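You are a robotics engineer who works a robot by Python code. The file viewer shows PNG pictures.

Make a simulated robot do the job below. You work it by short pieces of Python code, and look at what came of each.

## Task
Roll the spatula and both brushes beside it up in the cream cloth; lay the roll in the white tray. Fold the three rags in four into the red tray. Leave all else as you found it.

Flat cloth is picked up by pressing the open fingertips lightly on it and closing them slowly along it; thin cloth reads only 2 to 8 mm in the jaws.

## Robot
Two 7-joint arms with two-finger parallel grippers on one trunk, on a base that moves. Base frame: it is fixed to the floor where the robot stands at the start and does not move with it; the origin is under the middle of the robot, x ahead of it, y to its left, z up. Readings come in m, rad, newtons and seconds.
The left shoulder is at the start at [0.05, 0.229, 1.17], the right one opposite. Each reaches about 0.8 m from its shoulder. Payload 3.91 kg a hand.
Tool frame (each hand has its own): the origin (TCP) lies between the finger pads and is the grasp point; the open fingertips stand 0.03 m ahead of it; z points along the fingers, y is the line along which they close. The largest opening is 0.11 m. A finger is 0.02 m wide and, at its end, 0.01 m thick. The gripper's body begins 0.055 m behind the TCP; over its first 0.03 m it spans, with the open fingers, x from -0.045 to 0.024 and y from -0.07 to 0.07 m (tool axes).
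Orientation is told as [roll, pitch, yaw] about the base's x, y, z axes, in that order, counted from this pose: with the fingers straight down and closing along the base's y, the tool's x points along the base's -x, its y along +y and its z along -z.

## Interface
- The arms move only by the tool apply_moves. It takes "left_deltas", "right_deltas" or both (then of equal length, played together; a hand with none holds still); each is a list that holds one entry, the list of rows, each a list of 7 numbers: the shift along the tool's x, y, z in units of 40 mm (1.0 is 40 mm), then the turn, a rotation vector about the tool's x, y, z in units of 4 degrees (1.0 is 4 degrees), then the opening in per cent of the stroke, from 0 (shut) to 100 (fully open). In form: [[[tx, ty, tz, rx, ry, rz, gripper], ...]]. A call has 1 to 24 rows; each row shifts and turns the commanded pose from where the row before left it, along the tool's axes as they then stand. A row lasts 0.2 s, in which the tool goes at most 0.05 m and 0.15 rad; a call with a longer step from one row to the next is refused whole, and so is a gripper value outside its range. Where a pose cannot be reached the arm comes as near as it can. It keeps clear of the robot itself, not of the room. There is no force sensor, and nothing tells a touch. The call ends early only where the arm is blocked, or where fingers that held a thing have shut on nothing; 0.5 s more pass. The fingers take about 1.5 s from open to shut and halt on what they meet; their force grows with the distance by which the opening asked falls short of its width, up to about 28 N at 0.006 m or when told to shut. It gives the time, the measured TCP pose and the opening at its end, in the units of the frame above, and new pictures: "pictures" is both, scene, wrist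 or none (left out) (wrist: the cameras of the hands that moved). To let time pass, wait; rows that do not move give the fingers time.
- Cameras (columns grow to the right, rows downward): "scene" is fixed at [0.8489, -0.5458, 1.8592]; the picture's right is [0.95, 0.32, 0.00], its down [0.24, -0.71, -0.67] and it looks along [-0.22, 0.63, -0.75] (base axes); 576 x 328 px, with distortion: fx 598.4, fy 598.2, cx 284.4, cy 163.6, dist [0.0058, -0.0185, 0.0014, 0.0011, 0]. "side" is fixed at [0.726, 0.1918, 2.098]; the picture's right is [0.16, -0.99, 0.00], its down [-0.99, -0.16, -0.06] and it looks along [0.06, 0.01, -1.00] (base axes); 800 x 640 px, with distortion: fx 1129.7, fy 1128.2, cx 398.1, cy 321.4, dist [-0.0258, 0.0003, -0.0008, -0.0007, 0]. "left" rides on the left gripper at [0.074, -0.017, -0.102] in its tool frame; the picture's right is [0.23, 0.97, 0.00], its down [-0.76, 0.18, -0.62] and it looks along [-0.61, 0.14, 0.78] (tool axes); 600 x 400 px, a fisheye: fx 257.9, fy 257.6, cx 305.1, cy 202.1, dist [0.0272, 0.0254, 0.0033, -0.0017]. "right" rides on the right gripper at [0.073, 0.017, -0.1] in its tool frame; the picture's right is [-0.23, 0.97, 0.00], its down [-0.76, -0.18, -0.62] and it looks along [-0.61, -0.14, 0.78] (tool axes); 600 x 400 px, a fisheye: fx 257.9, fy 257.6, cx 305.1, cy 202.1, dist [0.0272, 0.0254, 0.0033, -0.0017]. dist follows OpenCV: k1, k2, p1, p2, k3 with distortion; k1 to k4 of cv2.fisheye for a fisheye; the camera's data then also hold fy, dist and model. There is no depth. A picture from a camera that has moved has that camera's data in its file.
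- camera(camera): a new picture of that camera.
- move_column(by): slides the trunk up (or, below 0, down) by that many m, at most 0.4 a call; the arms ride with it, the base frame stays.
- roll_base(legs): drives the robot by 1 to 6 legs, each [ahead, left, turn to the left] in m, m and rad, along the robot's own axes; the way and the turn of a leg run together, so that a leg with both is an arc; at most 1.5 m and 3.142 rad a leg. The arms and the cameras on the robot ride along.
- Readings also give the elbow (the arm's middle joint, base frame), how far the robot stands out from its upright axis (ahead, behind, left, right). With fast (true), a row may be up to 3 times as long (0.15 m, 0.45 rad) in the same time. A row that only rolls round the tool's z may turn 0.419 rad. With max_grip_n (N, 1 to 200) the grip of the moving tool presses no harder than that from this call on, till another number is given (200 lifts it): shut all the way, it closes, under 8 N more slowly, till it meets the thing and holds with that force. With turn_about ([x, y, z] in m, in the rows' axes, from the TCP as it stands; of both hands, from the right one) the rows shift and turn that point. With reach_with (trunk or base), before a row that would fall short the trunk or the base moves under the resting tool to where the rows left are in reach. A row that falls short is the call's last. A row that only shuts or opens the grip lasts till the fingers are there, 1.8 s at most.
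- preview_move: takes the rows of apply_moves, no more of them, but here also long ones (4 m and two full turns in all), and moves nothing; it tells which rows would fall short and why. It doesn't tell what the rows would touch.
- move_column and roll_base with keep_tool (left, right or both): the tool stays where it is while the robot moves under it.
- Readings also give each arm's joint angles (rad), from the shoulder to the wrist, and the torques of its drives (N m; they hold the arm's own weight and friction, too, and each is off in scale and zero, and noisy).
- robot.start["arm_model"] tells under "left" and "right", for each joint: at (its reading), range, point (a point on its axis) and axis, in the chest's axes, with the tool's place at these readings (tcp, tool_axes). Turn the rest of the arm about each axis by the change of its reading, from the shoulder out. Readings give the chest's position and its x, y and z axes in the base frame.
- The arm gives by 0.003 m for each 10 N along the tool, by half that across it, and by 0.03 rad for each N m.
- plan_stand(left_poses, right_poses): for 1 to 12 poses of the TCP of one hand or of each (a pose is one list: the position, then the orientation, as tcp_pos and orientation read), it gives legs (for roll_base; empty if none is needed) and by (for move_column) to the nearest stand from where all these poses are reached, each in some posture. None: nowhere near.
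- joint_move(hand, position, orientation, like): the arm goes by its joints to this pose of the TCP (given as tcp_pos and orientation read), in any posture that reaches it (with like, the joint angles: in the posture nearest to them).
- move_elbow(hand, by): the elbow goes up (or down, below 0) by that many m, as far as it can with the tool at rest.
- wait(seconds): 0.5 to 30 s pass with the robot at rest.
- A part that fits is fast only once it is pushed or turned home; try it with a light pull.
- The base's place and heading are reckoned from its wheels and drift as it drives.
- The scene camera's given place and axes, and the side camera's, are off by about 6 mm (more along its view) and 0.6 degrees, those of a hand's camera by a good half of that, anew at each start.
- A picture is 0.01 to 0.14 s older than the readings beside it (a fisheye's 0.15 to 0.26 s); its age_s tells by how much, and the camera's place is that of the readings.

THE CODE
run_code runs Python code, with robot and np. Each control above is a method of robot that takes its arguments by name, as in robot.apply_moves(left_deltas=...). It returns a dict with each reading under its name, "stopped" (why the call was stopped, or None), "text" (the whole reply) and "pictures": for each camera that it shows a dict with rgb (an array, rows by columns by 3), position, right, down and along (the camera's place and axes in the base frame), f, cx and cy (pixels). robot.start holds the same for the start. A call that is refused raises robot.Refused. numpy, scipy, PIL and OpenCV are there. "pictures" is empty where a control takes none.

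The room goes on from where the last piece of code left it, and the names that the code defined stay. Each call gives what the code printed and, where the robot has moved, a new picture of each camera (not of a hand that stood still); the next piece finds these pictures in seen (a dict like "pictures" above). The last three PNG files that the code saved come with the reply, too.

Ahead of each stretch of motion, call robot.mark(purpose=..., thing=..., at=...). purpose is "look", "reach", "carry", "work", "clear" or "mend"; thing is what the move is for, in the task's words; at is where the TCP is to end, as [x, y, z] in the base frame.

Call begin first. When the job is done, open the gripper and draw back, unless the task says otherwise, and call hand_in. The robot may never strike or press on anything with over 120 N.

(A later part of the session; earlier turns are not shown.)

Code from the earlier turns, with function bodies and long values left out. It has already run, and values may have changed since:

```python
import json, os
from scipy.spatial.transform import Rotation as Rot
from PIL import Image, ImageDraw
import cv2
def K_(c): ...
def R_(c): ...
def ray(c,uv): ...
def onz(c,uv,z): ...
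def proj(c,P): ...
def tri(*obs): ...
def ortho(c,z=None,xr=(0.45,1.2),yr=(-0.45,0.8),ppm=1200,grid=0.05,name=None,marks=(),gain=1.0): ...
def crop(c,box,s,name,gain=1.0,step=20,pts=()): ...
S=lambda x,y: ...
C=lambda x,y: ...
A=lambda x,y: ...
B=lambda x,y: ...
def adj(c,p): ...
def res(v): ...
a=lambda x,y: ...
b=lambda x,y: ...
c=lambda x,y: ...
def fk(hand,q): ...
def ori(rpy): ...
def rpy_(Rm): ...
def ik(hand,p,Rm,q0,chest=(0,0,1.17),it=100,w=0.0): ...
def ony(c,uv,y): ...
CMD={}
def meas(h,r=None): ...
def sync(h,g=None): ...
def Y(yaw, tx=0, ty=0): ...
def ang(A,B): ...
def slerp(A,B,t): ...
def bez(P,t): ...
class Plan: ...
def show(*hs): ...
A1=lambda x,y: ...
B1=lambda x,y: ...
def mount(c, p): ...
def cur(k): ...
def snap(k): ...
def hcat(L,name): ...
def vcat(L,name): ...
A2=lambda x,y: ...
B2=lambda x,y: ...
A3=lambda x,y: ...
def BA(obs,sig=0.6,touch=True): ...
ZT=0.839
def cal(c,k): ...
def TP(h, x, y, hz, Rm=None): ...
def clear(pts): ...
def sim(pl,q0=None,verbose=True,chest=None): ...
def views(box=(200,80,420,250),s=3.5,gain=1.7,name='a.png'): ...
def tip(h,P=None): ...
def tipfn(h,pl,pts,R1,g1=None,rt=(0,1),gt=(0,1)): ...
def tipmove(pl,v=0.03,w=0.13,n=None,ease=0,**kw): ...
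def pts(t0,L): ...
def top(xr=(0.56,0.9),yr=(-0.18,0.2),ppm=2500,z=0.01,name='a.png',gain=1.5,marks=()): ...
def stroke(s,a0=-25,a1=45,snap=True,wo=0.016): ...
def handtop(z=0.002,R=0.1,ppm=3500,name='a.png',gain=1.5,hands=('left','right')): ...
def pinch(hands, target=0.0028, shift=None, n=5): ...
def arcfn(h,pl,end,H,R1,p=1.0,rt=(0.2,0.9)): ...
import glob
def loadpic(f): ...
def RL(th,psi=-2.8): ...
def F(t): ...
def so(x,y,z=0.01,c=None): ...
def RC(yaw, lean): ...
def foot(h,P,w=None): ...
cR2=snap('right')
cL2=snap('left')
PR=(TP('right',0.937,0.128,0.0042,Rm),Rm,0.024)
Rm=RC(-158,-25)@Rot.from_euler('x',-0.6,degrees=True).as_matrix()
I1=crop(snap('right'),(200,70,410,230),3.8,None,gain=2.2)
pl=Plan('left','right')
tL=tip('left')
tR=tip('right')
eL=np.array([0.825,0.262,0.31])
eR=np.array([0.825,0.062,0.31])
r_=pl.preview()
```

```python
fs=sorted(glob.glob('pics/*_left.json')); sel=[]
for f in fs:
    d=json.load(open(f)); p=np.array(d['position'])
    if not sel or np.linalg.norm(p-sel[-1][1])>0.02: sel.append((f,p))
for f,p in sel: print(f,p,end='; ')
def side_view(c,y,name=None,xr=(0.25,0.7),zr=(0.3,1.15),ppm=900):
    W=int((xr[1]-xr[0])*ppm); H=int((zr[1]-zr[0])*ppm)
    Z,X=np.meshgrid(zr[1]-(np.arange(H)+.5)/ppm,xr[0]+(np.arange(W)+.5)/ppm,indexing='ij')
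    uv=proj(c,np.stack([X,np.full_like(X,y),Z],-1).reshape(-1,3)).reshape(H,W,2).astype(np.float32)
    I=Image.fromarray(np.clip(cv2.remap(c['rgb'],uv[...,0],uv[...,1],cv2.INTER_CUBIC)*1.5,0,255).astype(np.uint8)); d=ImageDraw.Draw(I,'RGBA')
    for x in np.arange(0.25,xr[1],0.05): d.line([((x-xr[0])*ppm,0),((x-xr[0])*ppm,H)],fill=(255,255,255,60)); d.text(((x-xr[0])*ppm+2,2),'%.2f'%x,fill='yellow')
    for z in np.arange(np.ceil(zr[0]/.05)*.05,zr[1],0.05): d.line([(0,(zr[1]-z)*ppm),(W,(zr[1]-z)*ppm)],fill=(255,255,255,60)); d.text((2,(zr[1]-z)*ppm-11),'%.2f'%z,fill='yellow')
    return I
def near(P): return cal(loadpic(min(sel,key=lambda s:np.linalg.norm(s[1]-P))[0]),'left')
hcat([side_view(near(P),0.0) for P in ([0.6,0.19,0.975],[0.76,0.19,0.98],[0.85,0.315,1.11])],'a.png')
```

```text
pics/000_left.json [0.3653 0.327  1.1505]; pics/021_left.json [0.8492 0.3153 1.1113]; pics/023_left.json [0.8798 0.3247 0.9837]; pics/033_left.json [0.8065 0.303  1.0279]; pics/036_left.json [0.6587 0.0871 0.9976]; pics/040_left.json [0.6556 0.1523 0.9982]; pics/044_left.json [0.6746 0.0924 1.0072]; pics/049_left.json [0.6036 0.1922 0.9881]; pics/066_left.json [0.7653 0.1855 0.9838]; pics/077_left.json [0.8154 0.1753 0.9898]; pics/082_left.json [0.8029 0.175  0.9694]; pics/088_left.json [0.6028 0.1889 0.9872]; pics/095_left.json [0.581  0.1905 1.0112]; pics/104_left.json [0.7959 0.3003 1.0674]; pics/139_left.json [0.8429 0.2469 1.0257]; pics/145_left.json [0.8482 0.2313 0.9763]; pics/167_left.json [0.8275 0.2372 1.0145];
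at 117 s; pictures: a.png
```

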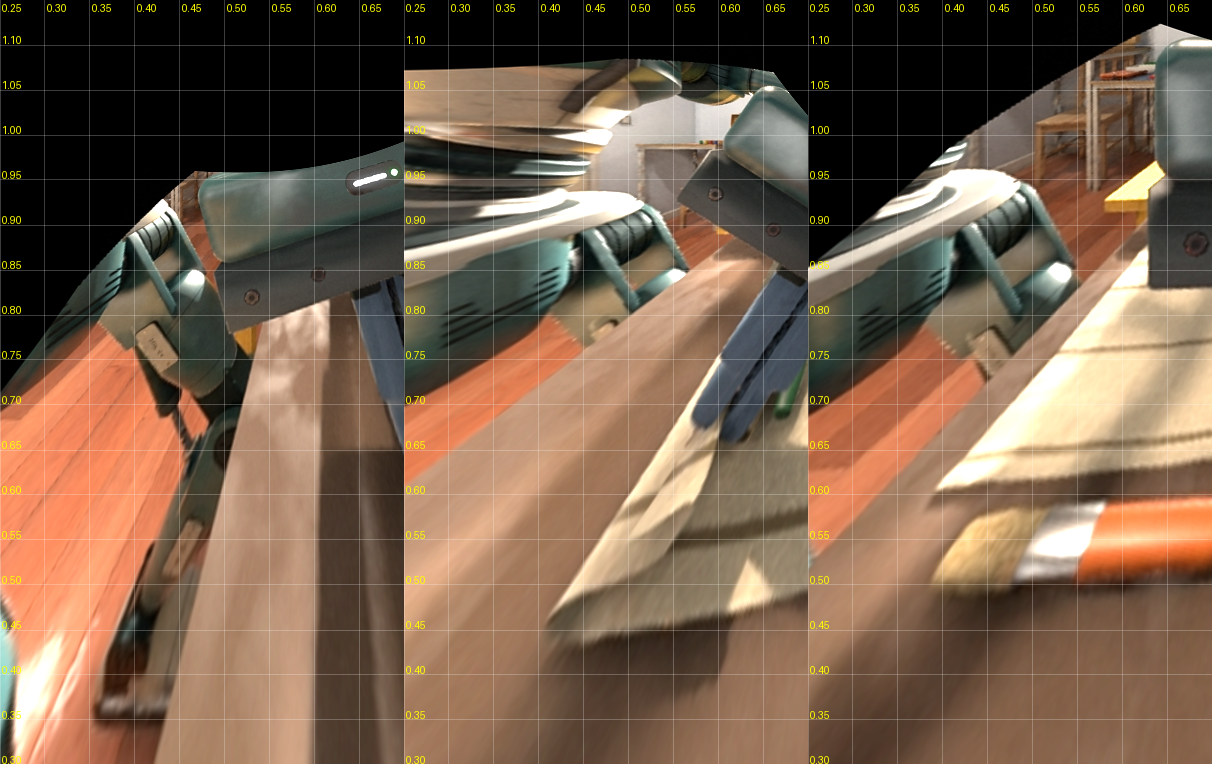

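```python
CMD['left'][2]=0; CMD['right'][2]=0
cR2=snap('right'); cL2=snap('left')
print(tri((cR2,(346.5,153.5)),(cL2,(109,72.5))),tri((cR2,(346.5,153.5)),(cL2,(109,72.5)))[0]-[0,0,ZT])
hcat([ortho(cR2,z=ZT+0.002,xr=(0.88,1.0),yr=(0.07,0.19),ppm=6000,grid=0.01,gain=2),ortho(cL2,z=ZT+0.002,xr=(0.88,1.0),yr=(0.07,0.19),ppm=6000,grid=0.01,gain=2)],'a.png')
```

```text
(array([0.9344, 0.0994, 0.8462]), [0.00042456336623760034, 0.0004245633662374022]) [0.9344 0.0994 0.0072]
at 117 s; pictures: a.png
```

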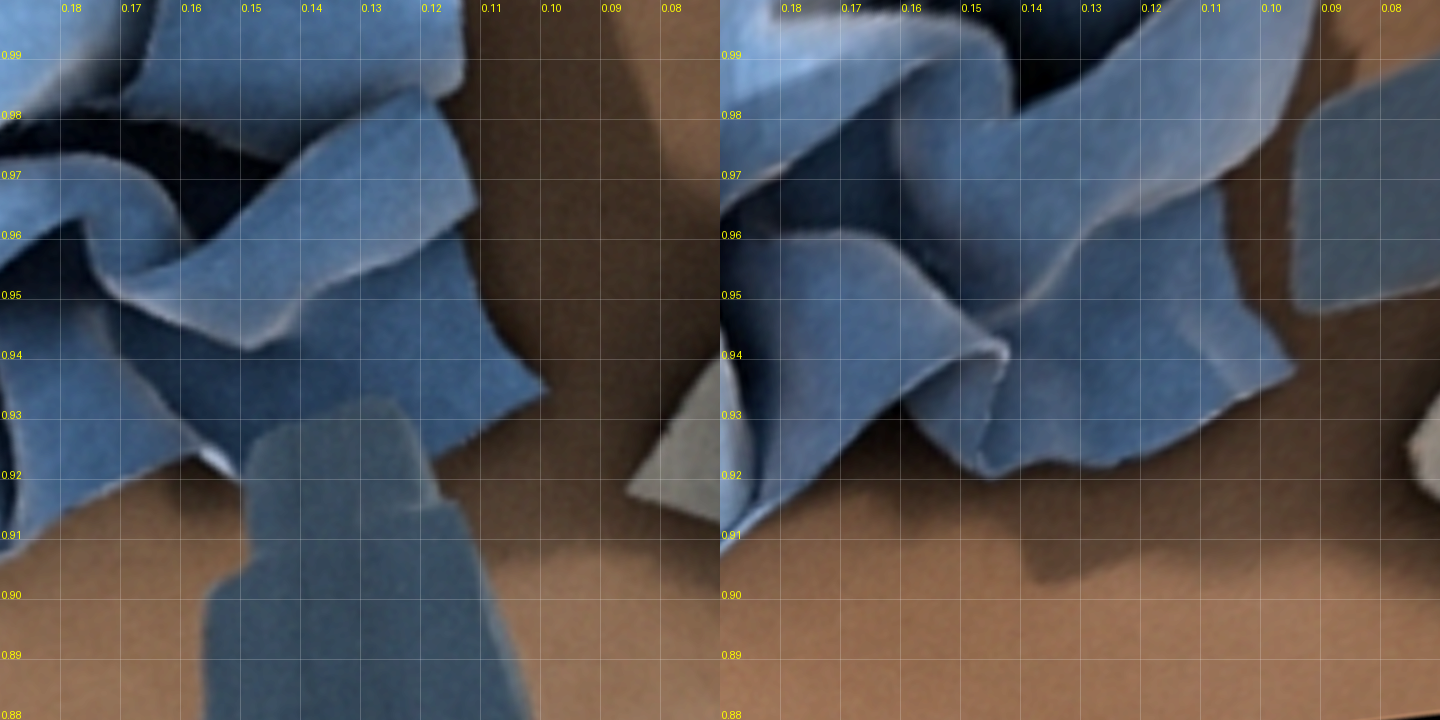

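```python
def RC2(yaw,lean,rx=0): return RC(yaw,lean)@Rot.from_euler('x',rx,degrees=True).as_matrix()
def edgepose(h,c,yaw,lean,hc,rx=0):
    # c: where the tips' lower edge touches; lean<0 puts the tool's -x edge down
    Rm=RC2(yaw,lean,rx); s=-1 if lean<=0 else 1; q=np.array([c[0],c[1],hc])-s*0.0085*Rm[:,0]
    return TP(h,*q,Rm),Rm
robot.mark(purpose='mend',thing='near right corner of the blue rag',at=[0.81,0.11,0.87])
p1,R1=edgepose('right',(0.9315,0.1275),-164,-26,-0.0015,-0.3)
pl=Plan('left','right').to(right=dict(p=p1,R=R1,via=[p1+[-0.01,-0.003,0.025],p1+[0,0,0.01]],g=0.032,gt=(0,0.5)),v=0.012)
_=sim(pl); r=pl.run()
I1=crop(snap('right'),(200,70,410,230),3.8,None,gain=2.2)
def F(t):
    p,Rm=edgepose('right',np.array([0.9315,0.1275])+t*np.array([-0.135,-0.018]),-164,-26*(1-t)**1.0-1e-6,-0.0015,-0.3); return p,Rm,0.032
pl=Plan('left','right'); tL=tip('left')
pl.fn({'right':F,'left':tipfn('left',pl,[[0.80,0.275,0.05]],RC(5,5))},v=0.015,w=0.08,ease=0.6)
_=sim(pl); r=pl.run()
hcat([I1,crop(snap('right'),(200,70,410,230),3.8,None,gain=2.2)],'a.png')
```

```text
left ik err 0.0000 joint margin 0.73 press clearance 0.113 end q [ 1.54  0.72 -1.7   1.29  1.46 -1.28  0.77] elbow [0.6196 0.4092 1.1597]
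right ik err 0.0002 joint margin 0.05 press clearance 9.000 end q [ 1.36 -0.35 -1.75  0.53 -1.9   0.99  0.75] elbow [ 0.6507 -0.1132  1.1077]
t118.5 left tcp [0.9133 0.2685 0.9283] err mm [-0.5 -0.3  0.4] ang 0.002 w 0.0021 elbow [0.6201, 0.4092, 1.1599] tq [14.11, 0.41, 5.18, -0.68] q [1.534, 0.719, -1.696, 1.292, 1.464, -1.279, 0.768] chest z 1.1711
t118.5 right tcp [0.9287 0.125  0.8738] err mm [-0.4 -0.1  3.5] ang 0.004 w 0.0317 elbow [0.651, -0.1139, 1.109] tq [11.1, -0.41, 2.31, 0.07] q [1.365, -0.347, -1.744, 0.532, -1.89, 0.998, 0.738] chest z 1.1711
left ik err 0.0000 joint margin 0.68 press clearance 0.032 end q [ 1.54  1.   -1.74  1.78  1.44 -1.33  0.89] elbow [0.5581 0.4689 1.1619]
right ik err 0.0002 joint margin 0.04 press clearance 9.000 end q [ 1.38 -0.24 -1.68  0.88 -1.68  1.41  0.85] elbow [ 0.6635 -0.1469  1.1116]
t121.0 left tcp [0.796  0.2758 0.9166] err mm [-0.1  0.7  0.8] ang 0.003 w 0.0021 elbow [0.5581, 0.4699, 1.162] tq [10.43, 0.85, 5.63, -0.11] q [1.532, 0.997, -1.73, 1.778, 1.443, -1.332, 0.888] chest z 1.172
t121.0 right tcp [0.8085 0.1123 0.8723] err mm [0.9 1.3 2.7] ang 0.011 w 0.0317 elbow [0.6641, -0.1472, 1.1142] tq [10.0, -0.22, 3.08, 0.91] q [1.381, -0.232, -1.679, 0.885, -1.681, 1.401, 0.86] chest z 1.172
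at 121 s; pictures: scene, right, left, side, a.png
```

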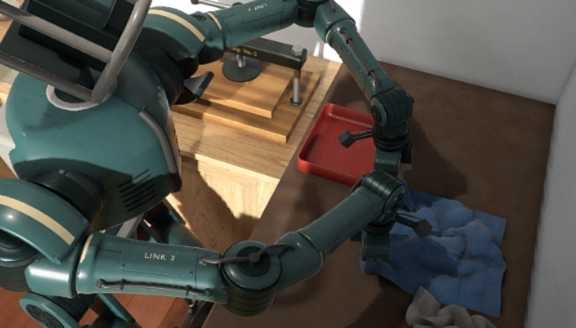

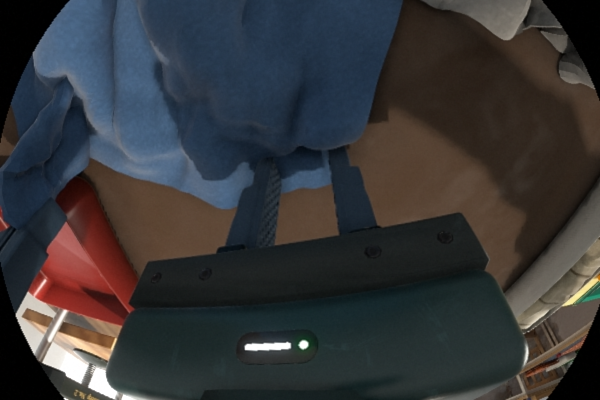

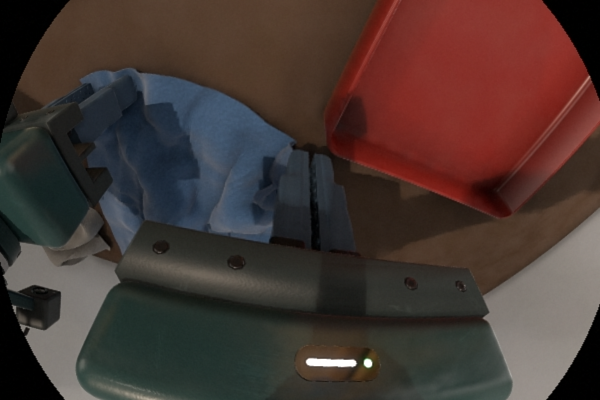

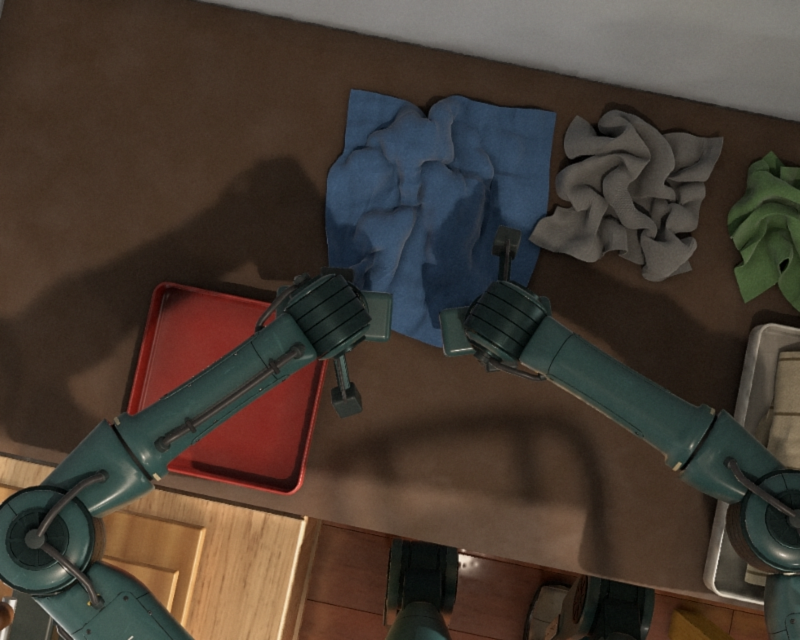

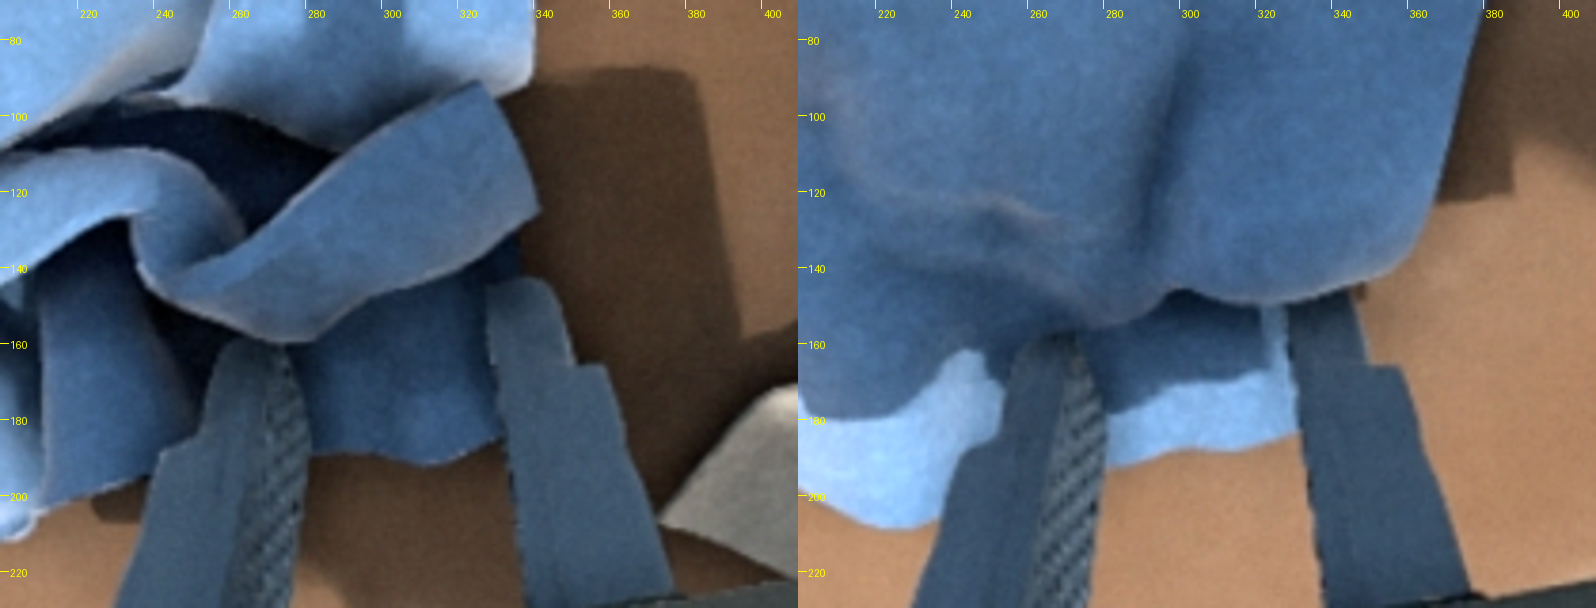

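```python
r=Plan('right').to(right=dict(d=[0,0,-0.0018]),n=1).to(right=dict(g=0.008,d=[0,0,-0.0002]),n=5).to(right=dict(g=0),n=1).run()
hcat([crop(snap('right'),(200,70,410,230),3.8,None,gain=2.2),crop(snap('left'),(50,40,200,150),5.5,None,gain=2.2)],'a.png')
```

```text
t127.5 right tcp [0.807  0.1135 0.8724] err mm [-0.6  2.5  4.8] ang 0.004 w 0.0082 elbow [0.664, -0.145, 1.114] tq [9.29, 0.46, 2.32, -0.02] q [1.381, -0.239, -1.679, 0.874, -1.677, 1.407, 0.853] chest z 1.172
at 128 s; pictures: scene, right, side, a.png
```

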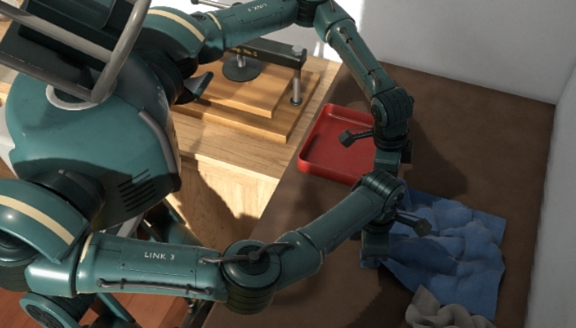

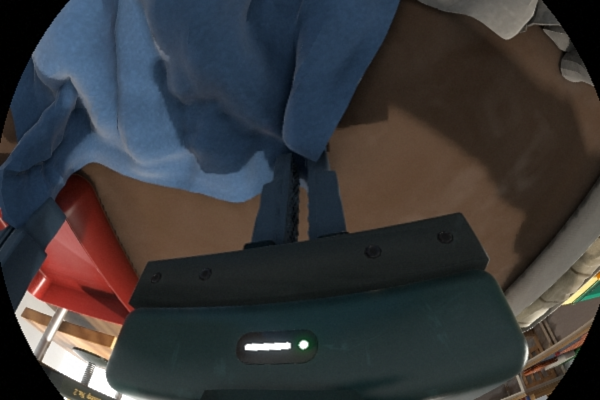

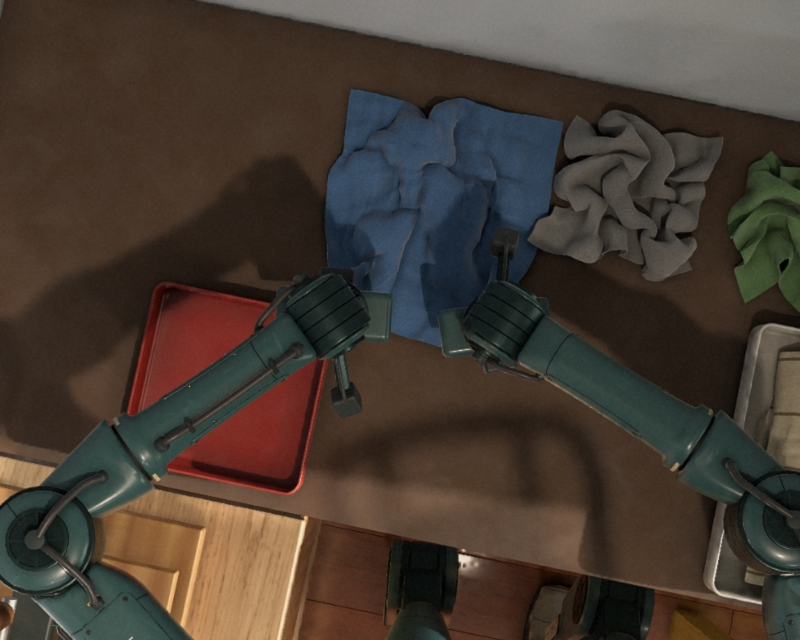

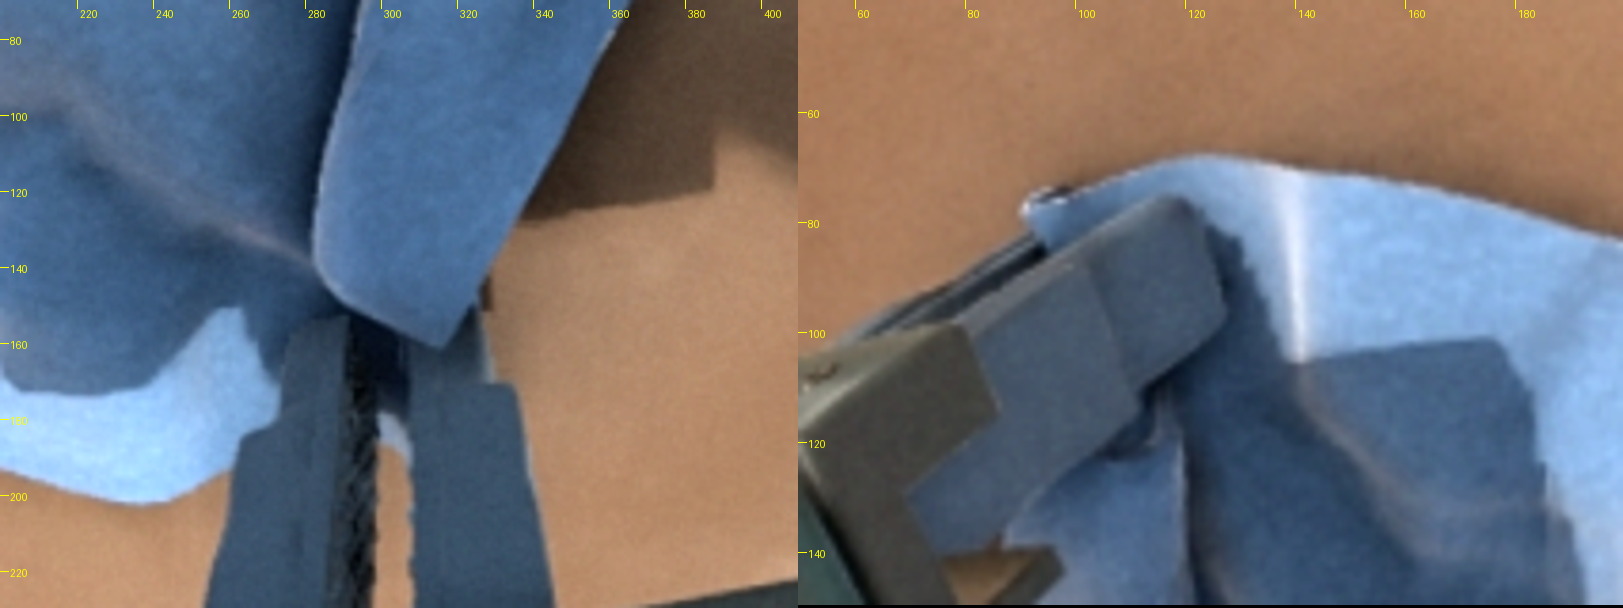

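```python
robot.mark(purpose='work',thing='blue rag: lift and spread',at=[0.77,0.25,1.03])
pl=Plan('left','right'); tL=tip('left'); tR=tip('right')
eL=np.array([0.765,0.245,0.16]); eR=np.array([0.765,0.035,0.16])
tipmove(pl,left=dict(pts=[tL+[0,0.0,0.04],eL+[0.02,0.02,-0.03],eL],R1=RC(0,10)),right=dict(pts=[tR+[0,0,0.07],eR+[0.02,0.02,-0.03],eR],R1=RC(-175,-10)),v=0.022,w=0.1,ease=0.8)
_=sim(pl)
r=pl.run()
crop(snap('scene'),(300,90,560,328),4,'a.png',gain=1.6)
```

```text
left ik err 0.0002 joint margin 0.48 press clearance 0.027 end q [ 1.73  1.06 -1.62  2.03  1.53 -1.51  0.97] elbow [0.539  0.4807 1.1977]
right ik err 0.0001 joint margin 0.16 press clearance 9.000 end q [ 1.67  0.15 -1.54  1.62 -1.64  1.58  1.38] elbow [ 0.68   -0.2654  1.2036]
t130.2 left tcp [0.7585 0.2453 1.0256] err mm [-0.  -0.   0.2] ang 0.003 w 0.0021 elbow [0.54, 0.481, 1.1981] tq [9.25, -1.2, 5.29, -1.93] q [1.747, 1.059, -1.635, 2.03, 1.543, -1.517, 0.972] chest z 1.1699
t130.2 right tcp [0.7625 0.0342 1.0309] err mm [-0.2  0.7  0.3] ang 0.003 w 0.0027 elbow [0.681, -0.2649, 1.2028] tq [12.95, 1.72, 5.61, -0.87] q [1.676, 0.152, -1.538, 1.623, -1.639, 1.581, 1.384] chest z 1.1699
at 130 s; pictures: scene, right, left, side, a.png
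```

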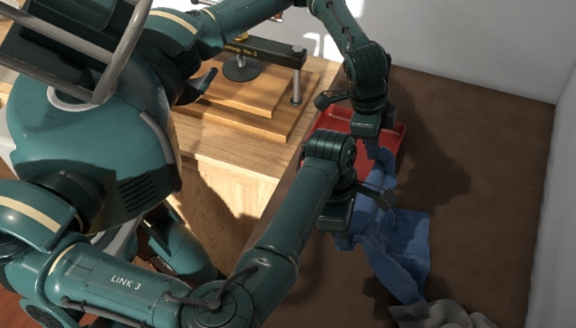

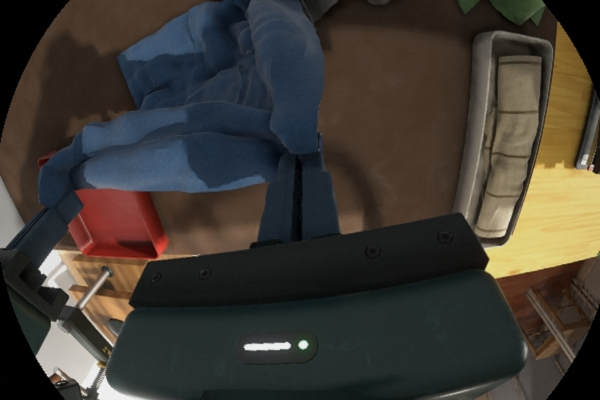

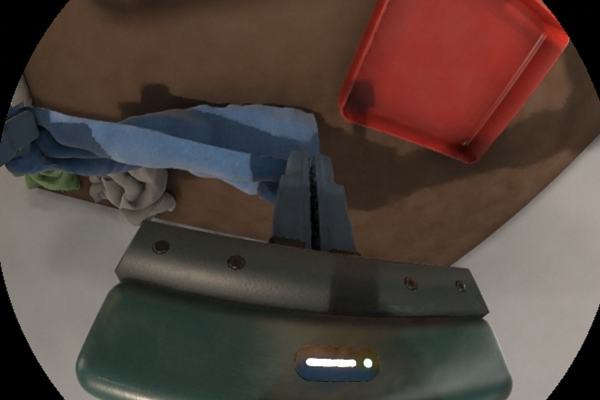

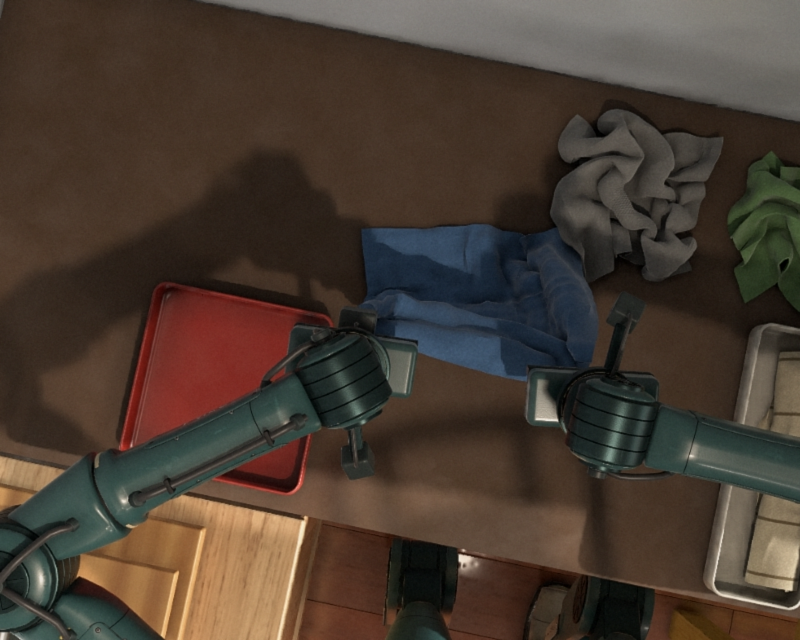

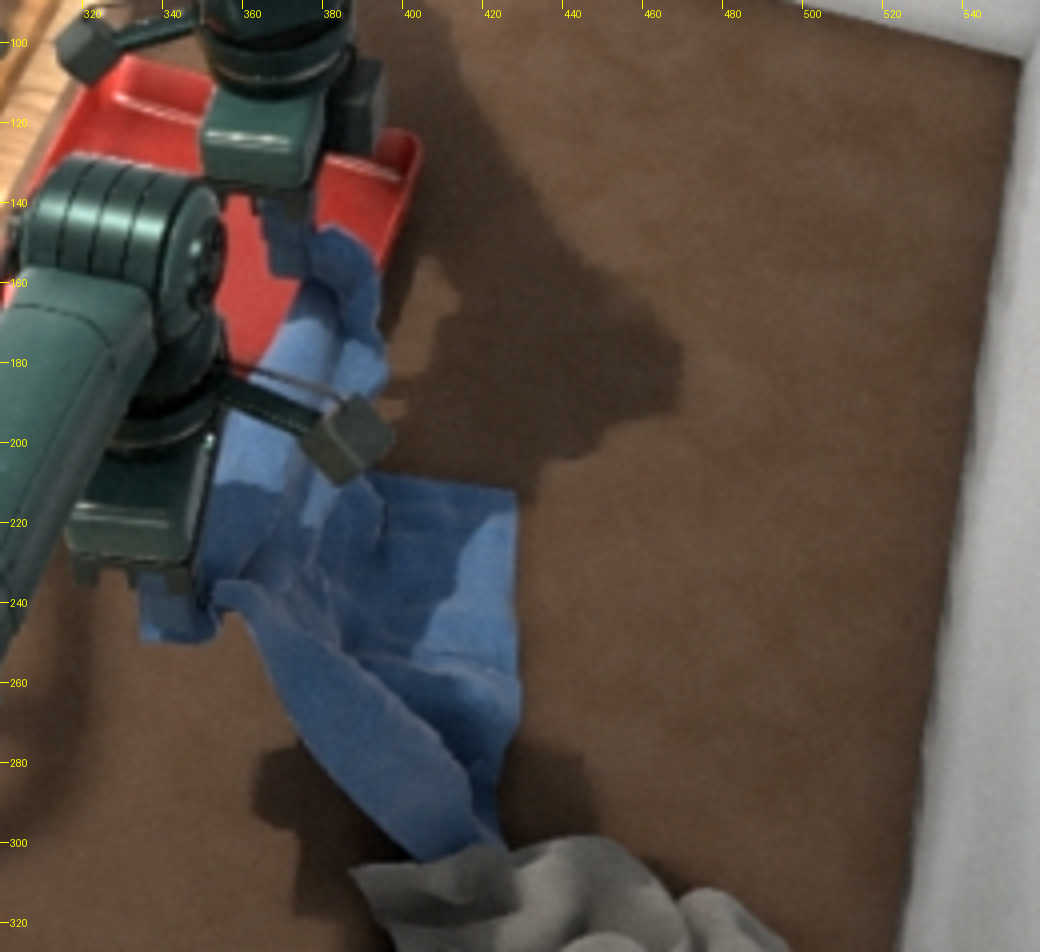

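```python
pl=Plan('left','right'); tL=tip('left'); tR=tip('right')
eL=np.array([0.775,0.235,0.285]); eR=np.array([0.775,0.022,0.285])
tipmove(pl,left=dict(pts=[tL+[-0.015,0.0,0.06],eL],R1=RC(0,28)),right=dict(pts=[tR+[-0.015,0,0.06],eR],R1=RC(-175,-28)),v=0.022,w=0.1,ease=0.8)
_=sim(pl)
r=pl.run()
crop(snap('scene'),(300,60,520,328),4,'a.png',gain=1.6)
```

```text
left ik err 0.0000 joint margin 0.37 press clearance 0.029 end q [ 1.96  1.08 -1.49  2.13  1.52 -1.59  1.04] elbow [0.5238 0.4845 1.2324]
right ik err 0.0000 joint margin 0.35 press clearance 9.000 end q [ 1.9   0.21 -1.43  1.76 -1.7   1.66  1.45] elbow [ 0.6623 -0.2846  1.2732]
t132.3 left tcp [0.7594 0.2357 1.1486] err mm [-0.2  0.4  1.2] ang 0.009 w 0.0021 elbow [0.5229, 0.4848, 1.2321] tq [8.44, -1.63, 4.56, -3.22] q [1.946, 1.087, -1.478, 2.126, 1.529, -1.588, 1.033] chest z 1.1712
t132.3 right tcp [0.764  0.0198 1.153 ] err mm [0.1 0.  0.4] ang 0.006 w 0.0029 elbow [0.663, -0.285, 1.273] tq [11.63, 3.32, 5.46, -1.72] q [1.897, 0.216, -1.431, 1.759, -1.7, 1.656, 1.447] chest z 1.1712
at 133 s; pictures: scene, right, left, side, a.png
```

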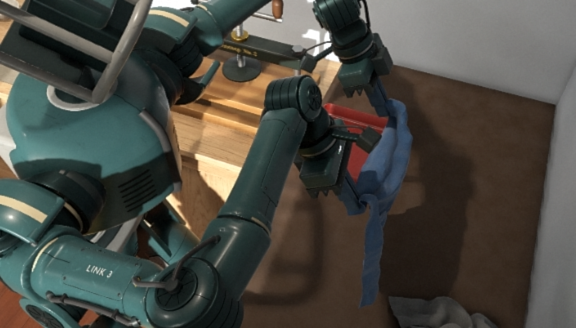

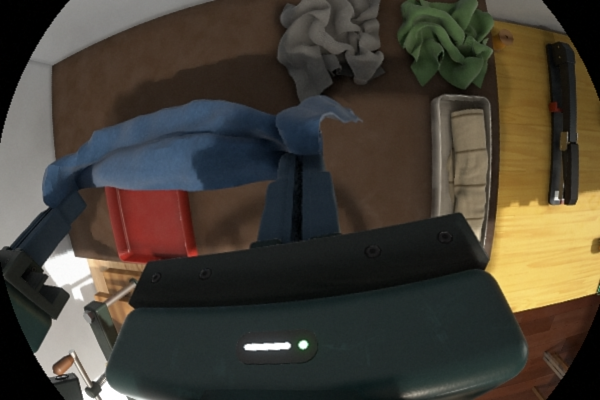

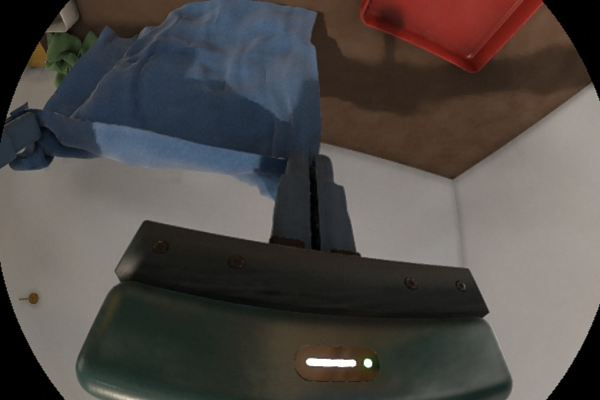

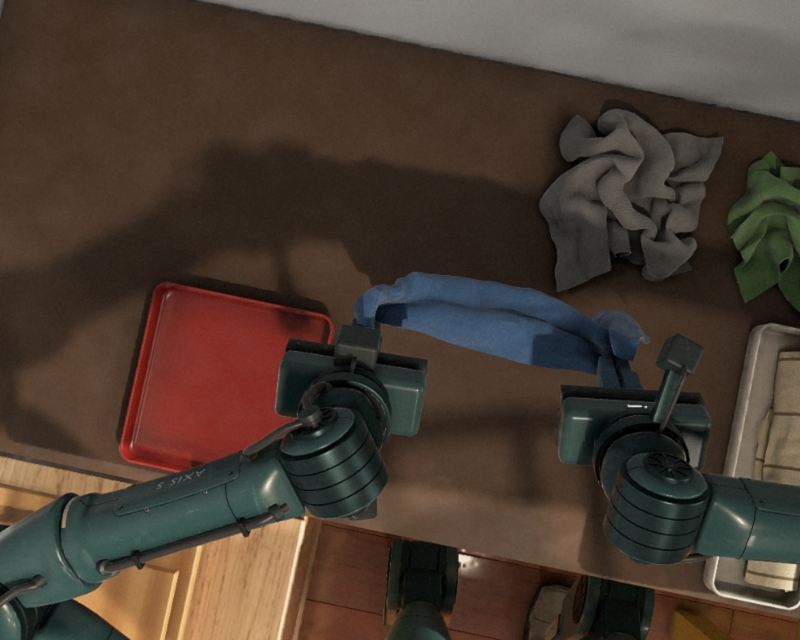

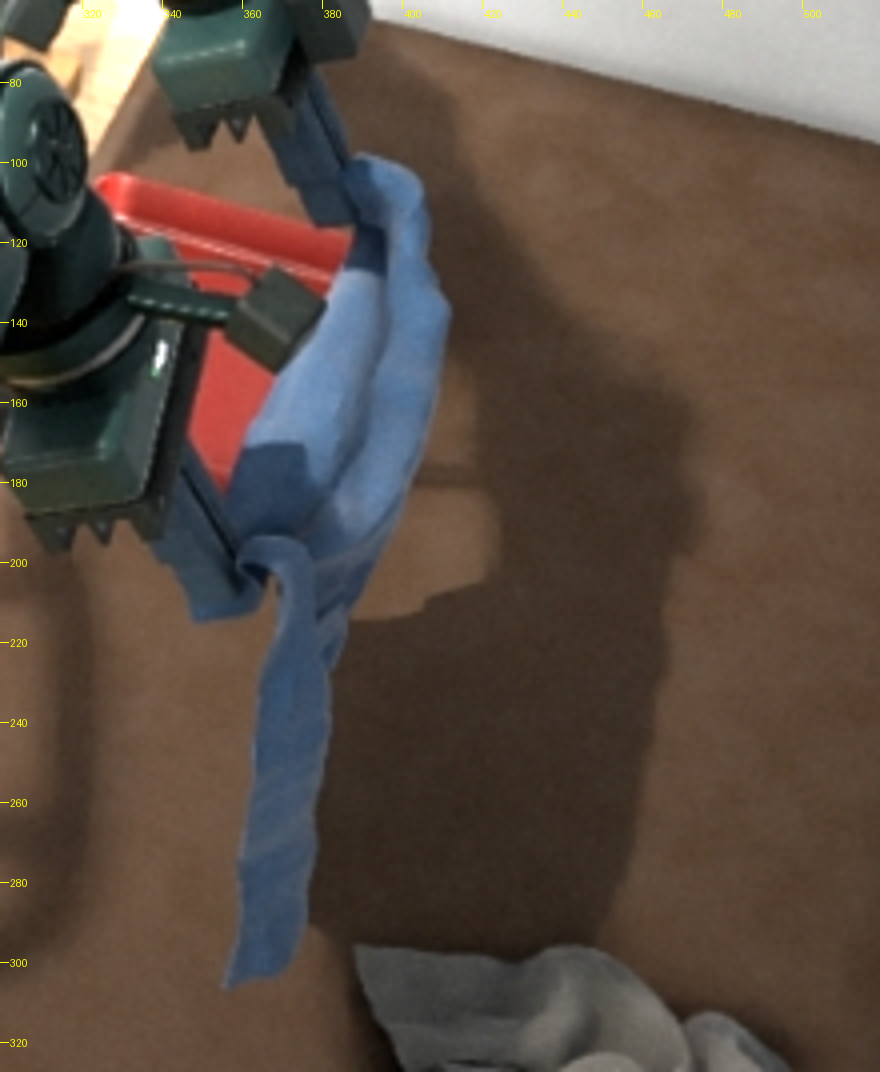

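```python
cS,cC,cL,cR=[snap(k) for k in ('side','scene','left','right')]
print('BR',tri((cC,(355.5,306)),(cS,(648,340.5)),(cR,(362,121.5))))
def onx(c,uv,x):
    d=ray(c,uv); o=c['position']; return o+d*(x-o[0])/d[0]
def front_view(c,x,yr=(-0.08,0.34),zr=(0.83,1.2),ppm=2000,gain=1.8):
    W=int((yr[1]-yr[0])*ppm); H=int((zr[1]-zr[0])*ppm)
    Z,Yy=np.meshgrid(zr[1]-(np.arange(H)+.5)/ppm,yr[1]-(np.arange(W)+.5)/ppm,indexing='ij')
    uv=proj(c,np.stack([np.full_like(Z,x),Yy,Z],-1).reshape(-1,3)).reshape(H,W,2).astype(np.float32)
    I=Image.fromarray(np.clip(cv2.remap(c['rgb'],uv[...,0],uv[...,1],cv2.INTER_CUBIC)*gain,0,255).astype(np.uint8)); d=ImageDraw.Draw(I,'RGBA')
    for y in np.arange(np.ceil(yr[0]/.04)*.04,yr[1],0.04): d.line([((yr[1]-y)*ppm,0),((yr[1]-y)*ppm,H)],fill=(255,255,255,60)); d.text(((yr[1]-y)*ppm+2,2),'%.2f'%y,fill='yellow')
    for z in np.arange(0,zr[1]-ZT,0.04): d.line([(0,(zr[1]-z-ZT)*ppm),(W,(zr[1]-z-ZT)*ppm)],fill=(255,255,255,60)); d.text((2,(zr[1]-z-ZT)*ppm-11),'%.2f'%z,fill='yellow')
    return I
hcat([front_view(cL,0.81),crop(cL,(0,0,360,220),2.5,None,gain=1.8)],'a.png')
top(xr=(0.72,0.88),yr=(-0.06,0.3),z=0.27,ppm=4000,name='b.png',marks=[tip('left'),tip('right')])
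```

```text
BR (array([ 0.816 , -0.0427,  0.9339]), [0.0033359515309074614, 0.0048248962951502865, 0.0059194708437007625])
at 134 s; pictures: a.png, b.png
```

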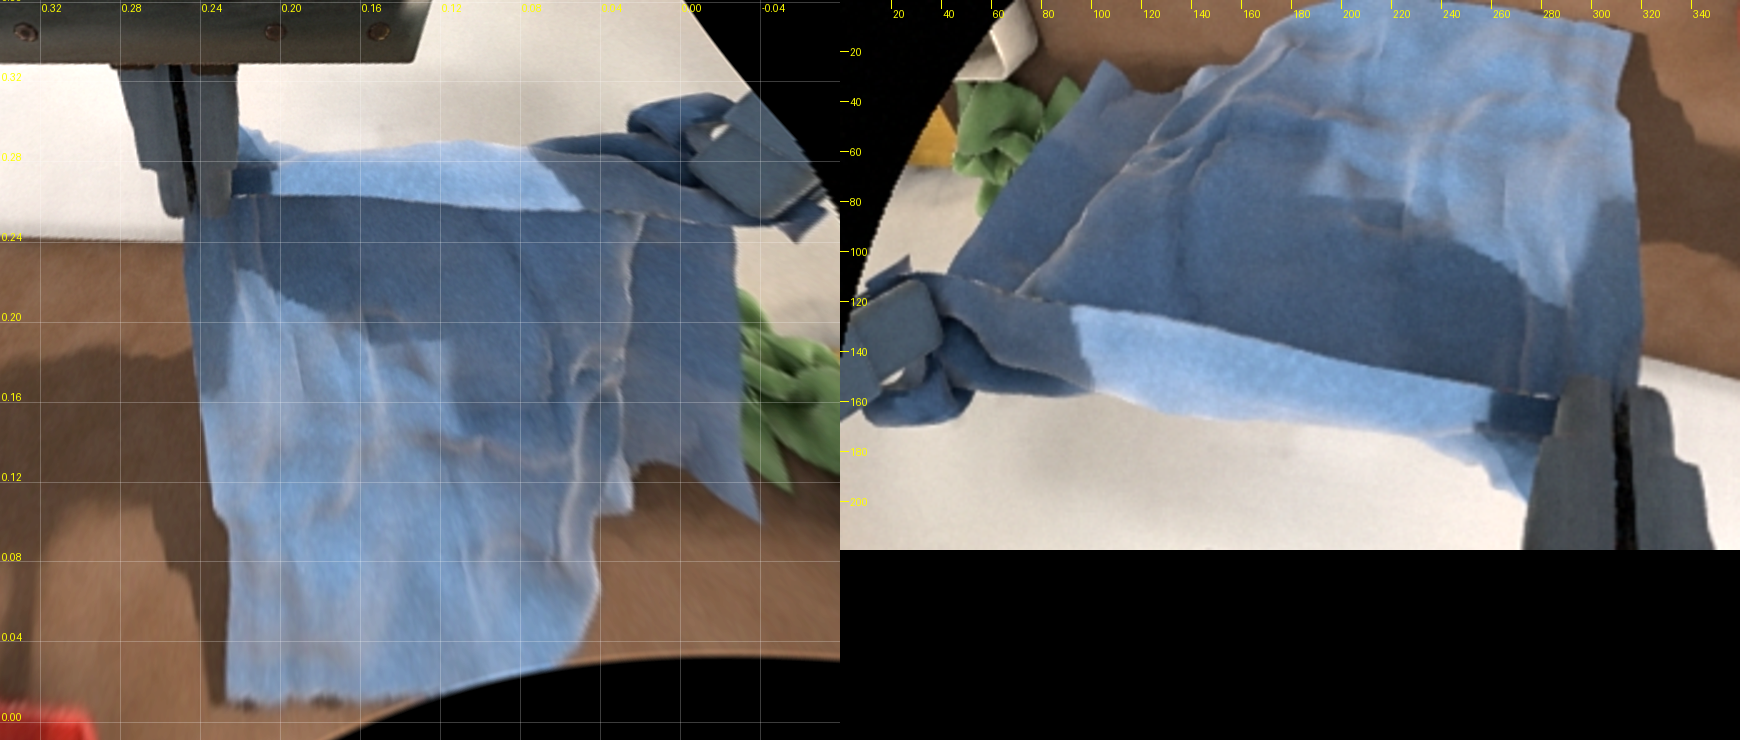

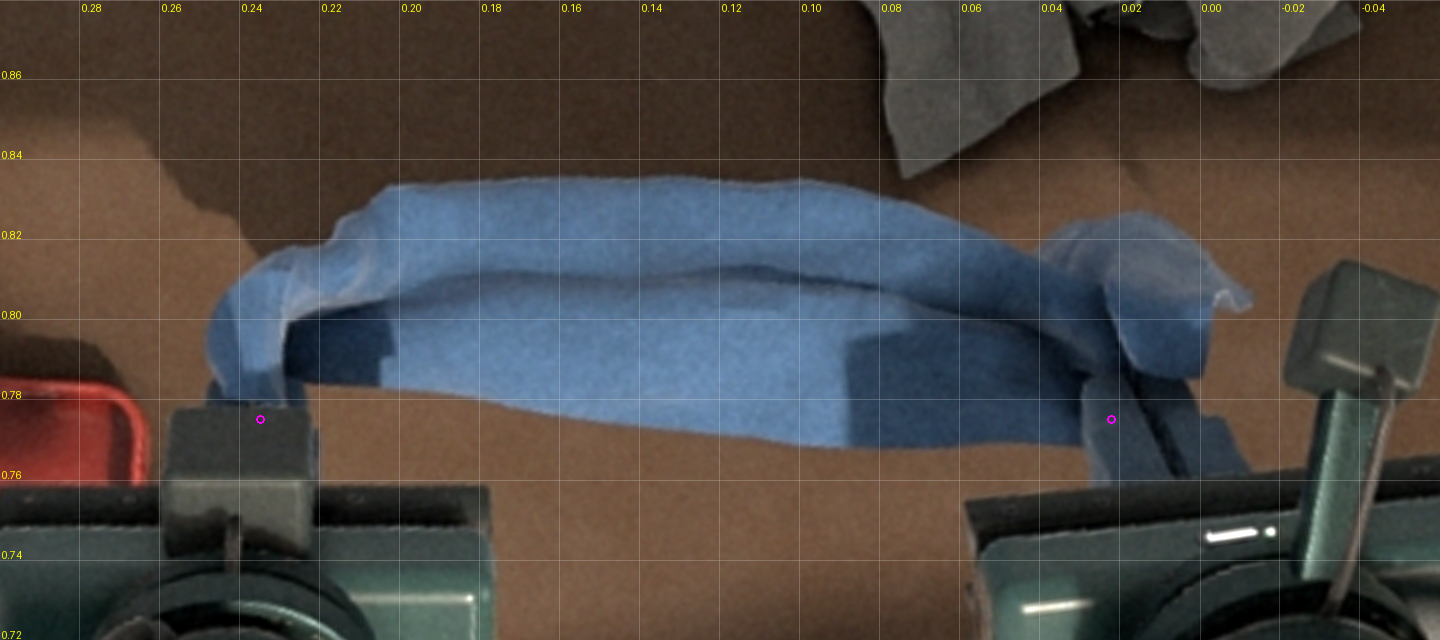

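```python
robot.mark(purpose='work',thing='blue rag: lay the far half flat',at=[0.63,0.14,0.97])
pl=Plan('left','right'); tL=tip('left'); tR=tip('right')
def lay(y): return [[0.84,y+0.02,0.285],[0.84,y,0.17],[0.74,y,0.125],[0.635,y,0.095]]
tipmove(pl,left=dict(pts=lay(0.142),R1=RC(0,0),rt=(0.1,0.7)),right=dict(pts=lay(-0.071),R1=RC(-180,0),rt=(0.1,0.7)),v=0.02,w=0.1,ease=0.6)
_=sim(pl); print(np.array([tip('left',P) for P in pl.P['left'][::2]]))
r=pl.run()
top(xr=(0.58,0.92),yr=(-0.16,0.24),z=0.003,ppm=3000,name='a.png',marks=[tip('left'),tip('right')],gain=1.7)
```

```text
left ik err 0.0001 joint margin 0.16 press clearance 0.049 end q [ 1.61  0.85 -1.7   2.35  1.52 -1.48  1.5 ] elbow [0.5934 0.439  1.178 ]
right ik err 0.0000 joint margin 0.32 press clearance 9.000 end q [ 1.53  0.51 -1.59  2.2  -1.62  1.56  1.69] elbow [ 0.6531 -0.3721  1.1606]
[[0.775  0.235  0.285 ]
 [0.7925 0.2146 0.2813]
 [0.8086 0.1918 0.2665]
 [0.8151 0.171  0.2381]
 [0.8057 0.1566 0.2031]
 [0.783  0.1485 0.1711]
 [0.7527 0.1445 0.1455]
 [0.7211 0.1428 0.127 ]
 [0.6898 0.1422 0.1131]
 [0.6607 0.142  0.1028]
 [0.635  0.142  0.095 ]]
t138.5 left tcp [0.6334 0.142  0.9614] err mm [-0.3 -0.3  0.5] ang 0.007 w 0.0023 elbow [0.593, 0.4389, 1.1779] tq [8.66, 1.39, 3.55, -0.67] q [1.614, 0.848, -1.695, 2.349, 1.531, -1.484, 1.497] chest z 1.1707
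t138.5 right tcp [ 0.6374 -0.0711  0.9667] err mm [-0.5  0.9  0.6] ang 0.003 w 0.0029 elbow [0.653, -0.372, 1.1571] tq [9.72, 2.19, 4.9, 0.65] q [1.52, 0.511, -1.573, 2.199, -1.623, 1.571, 1.688] chest z 1.1707
at 139 s; pictures: scene, right, left, side, a.png
```

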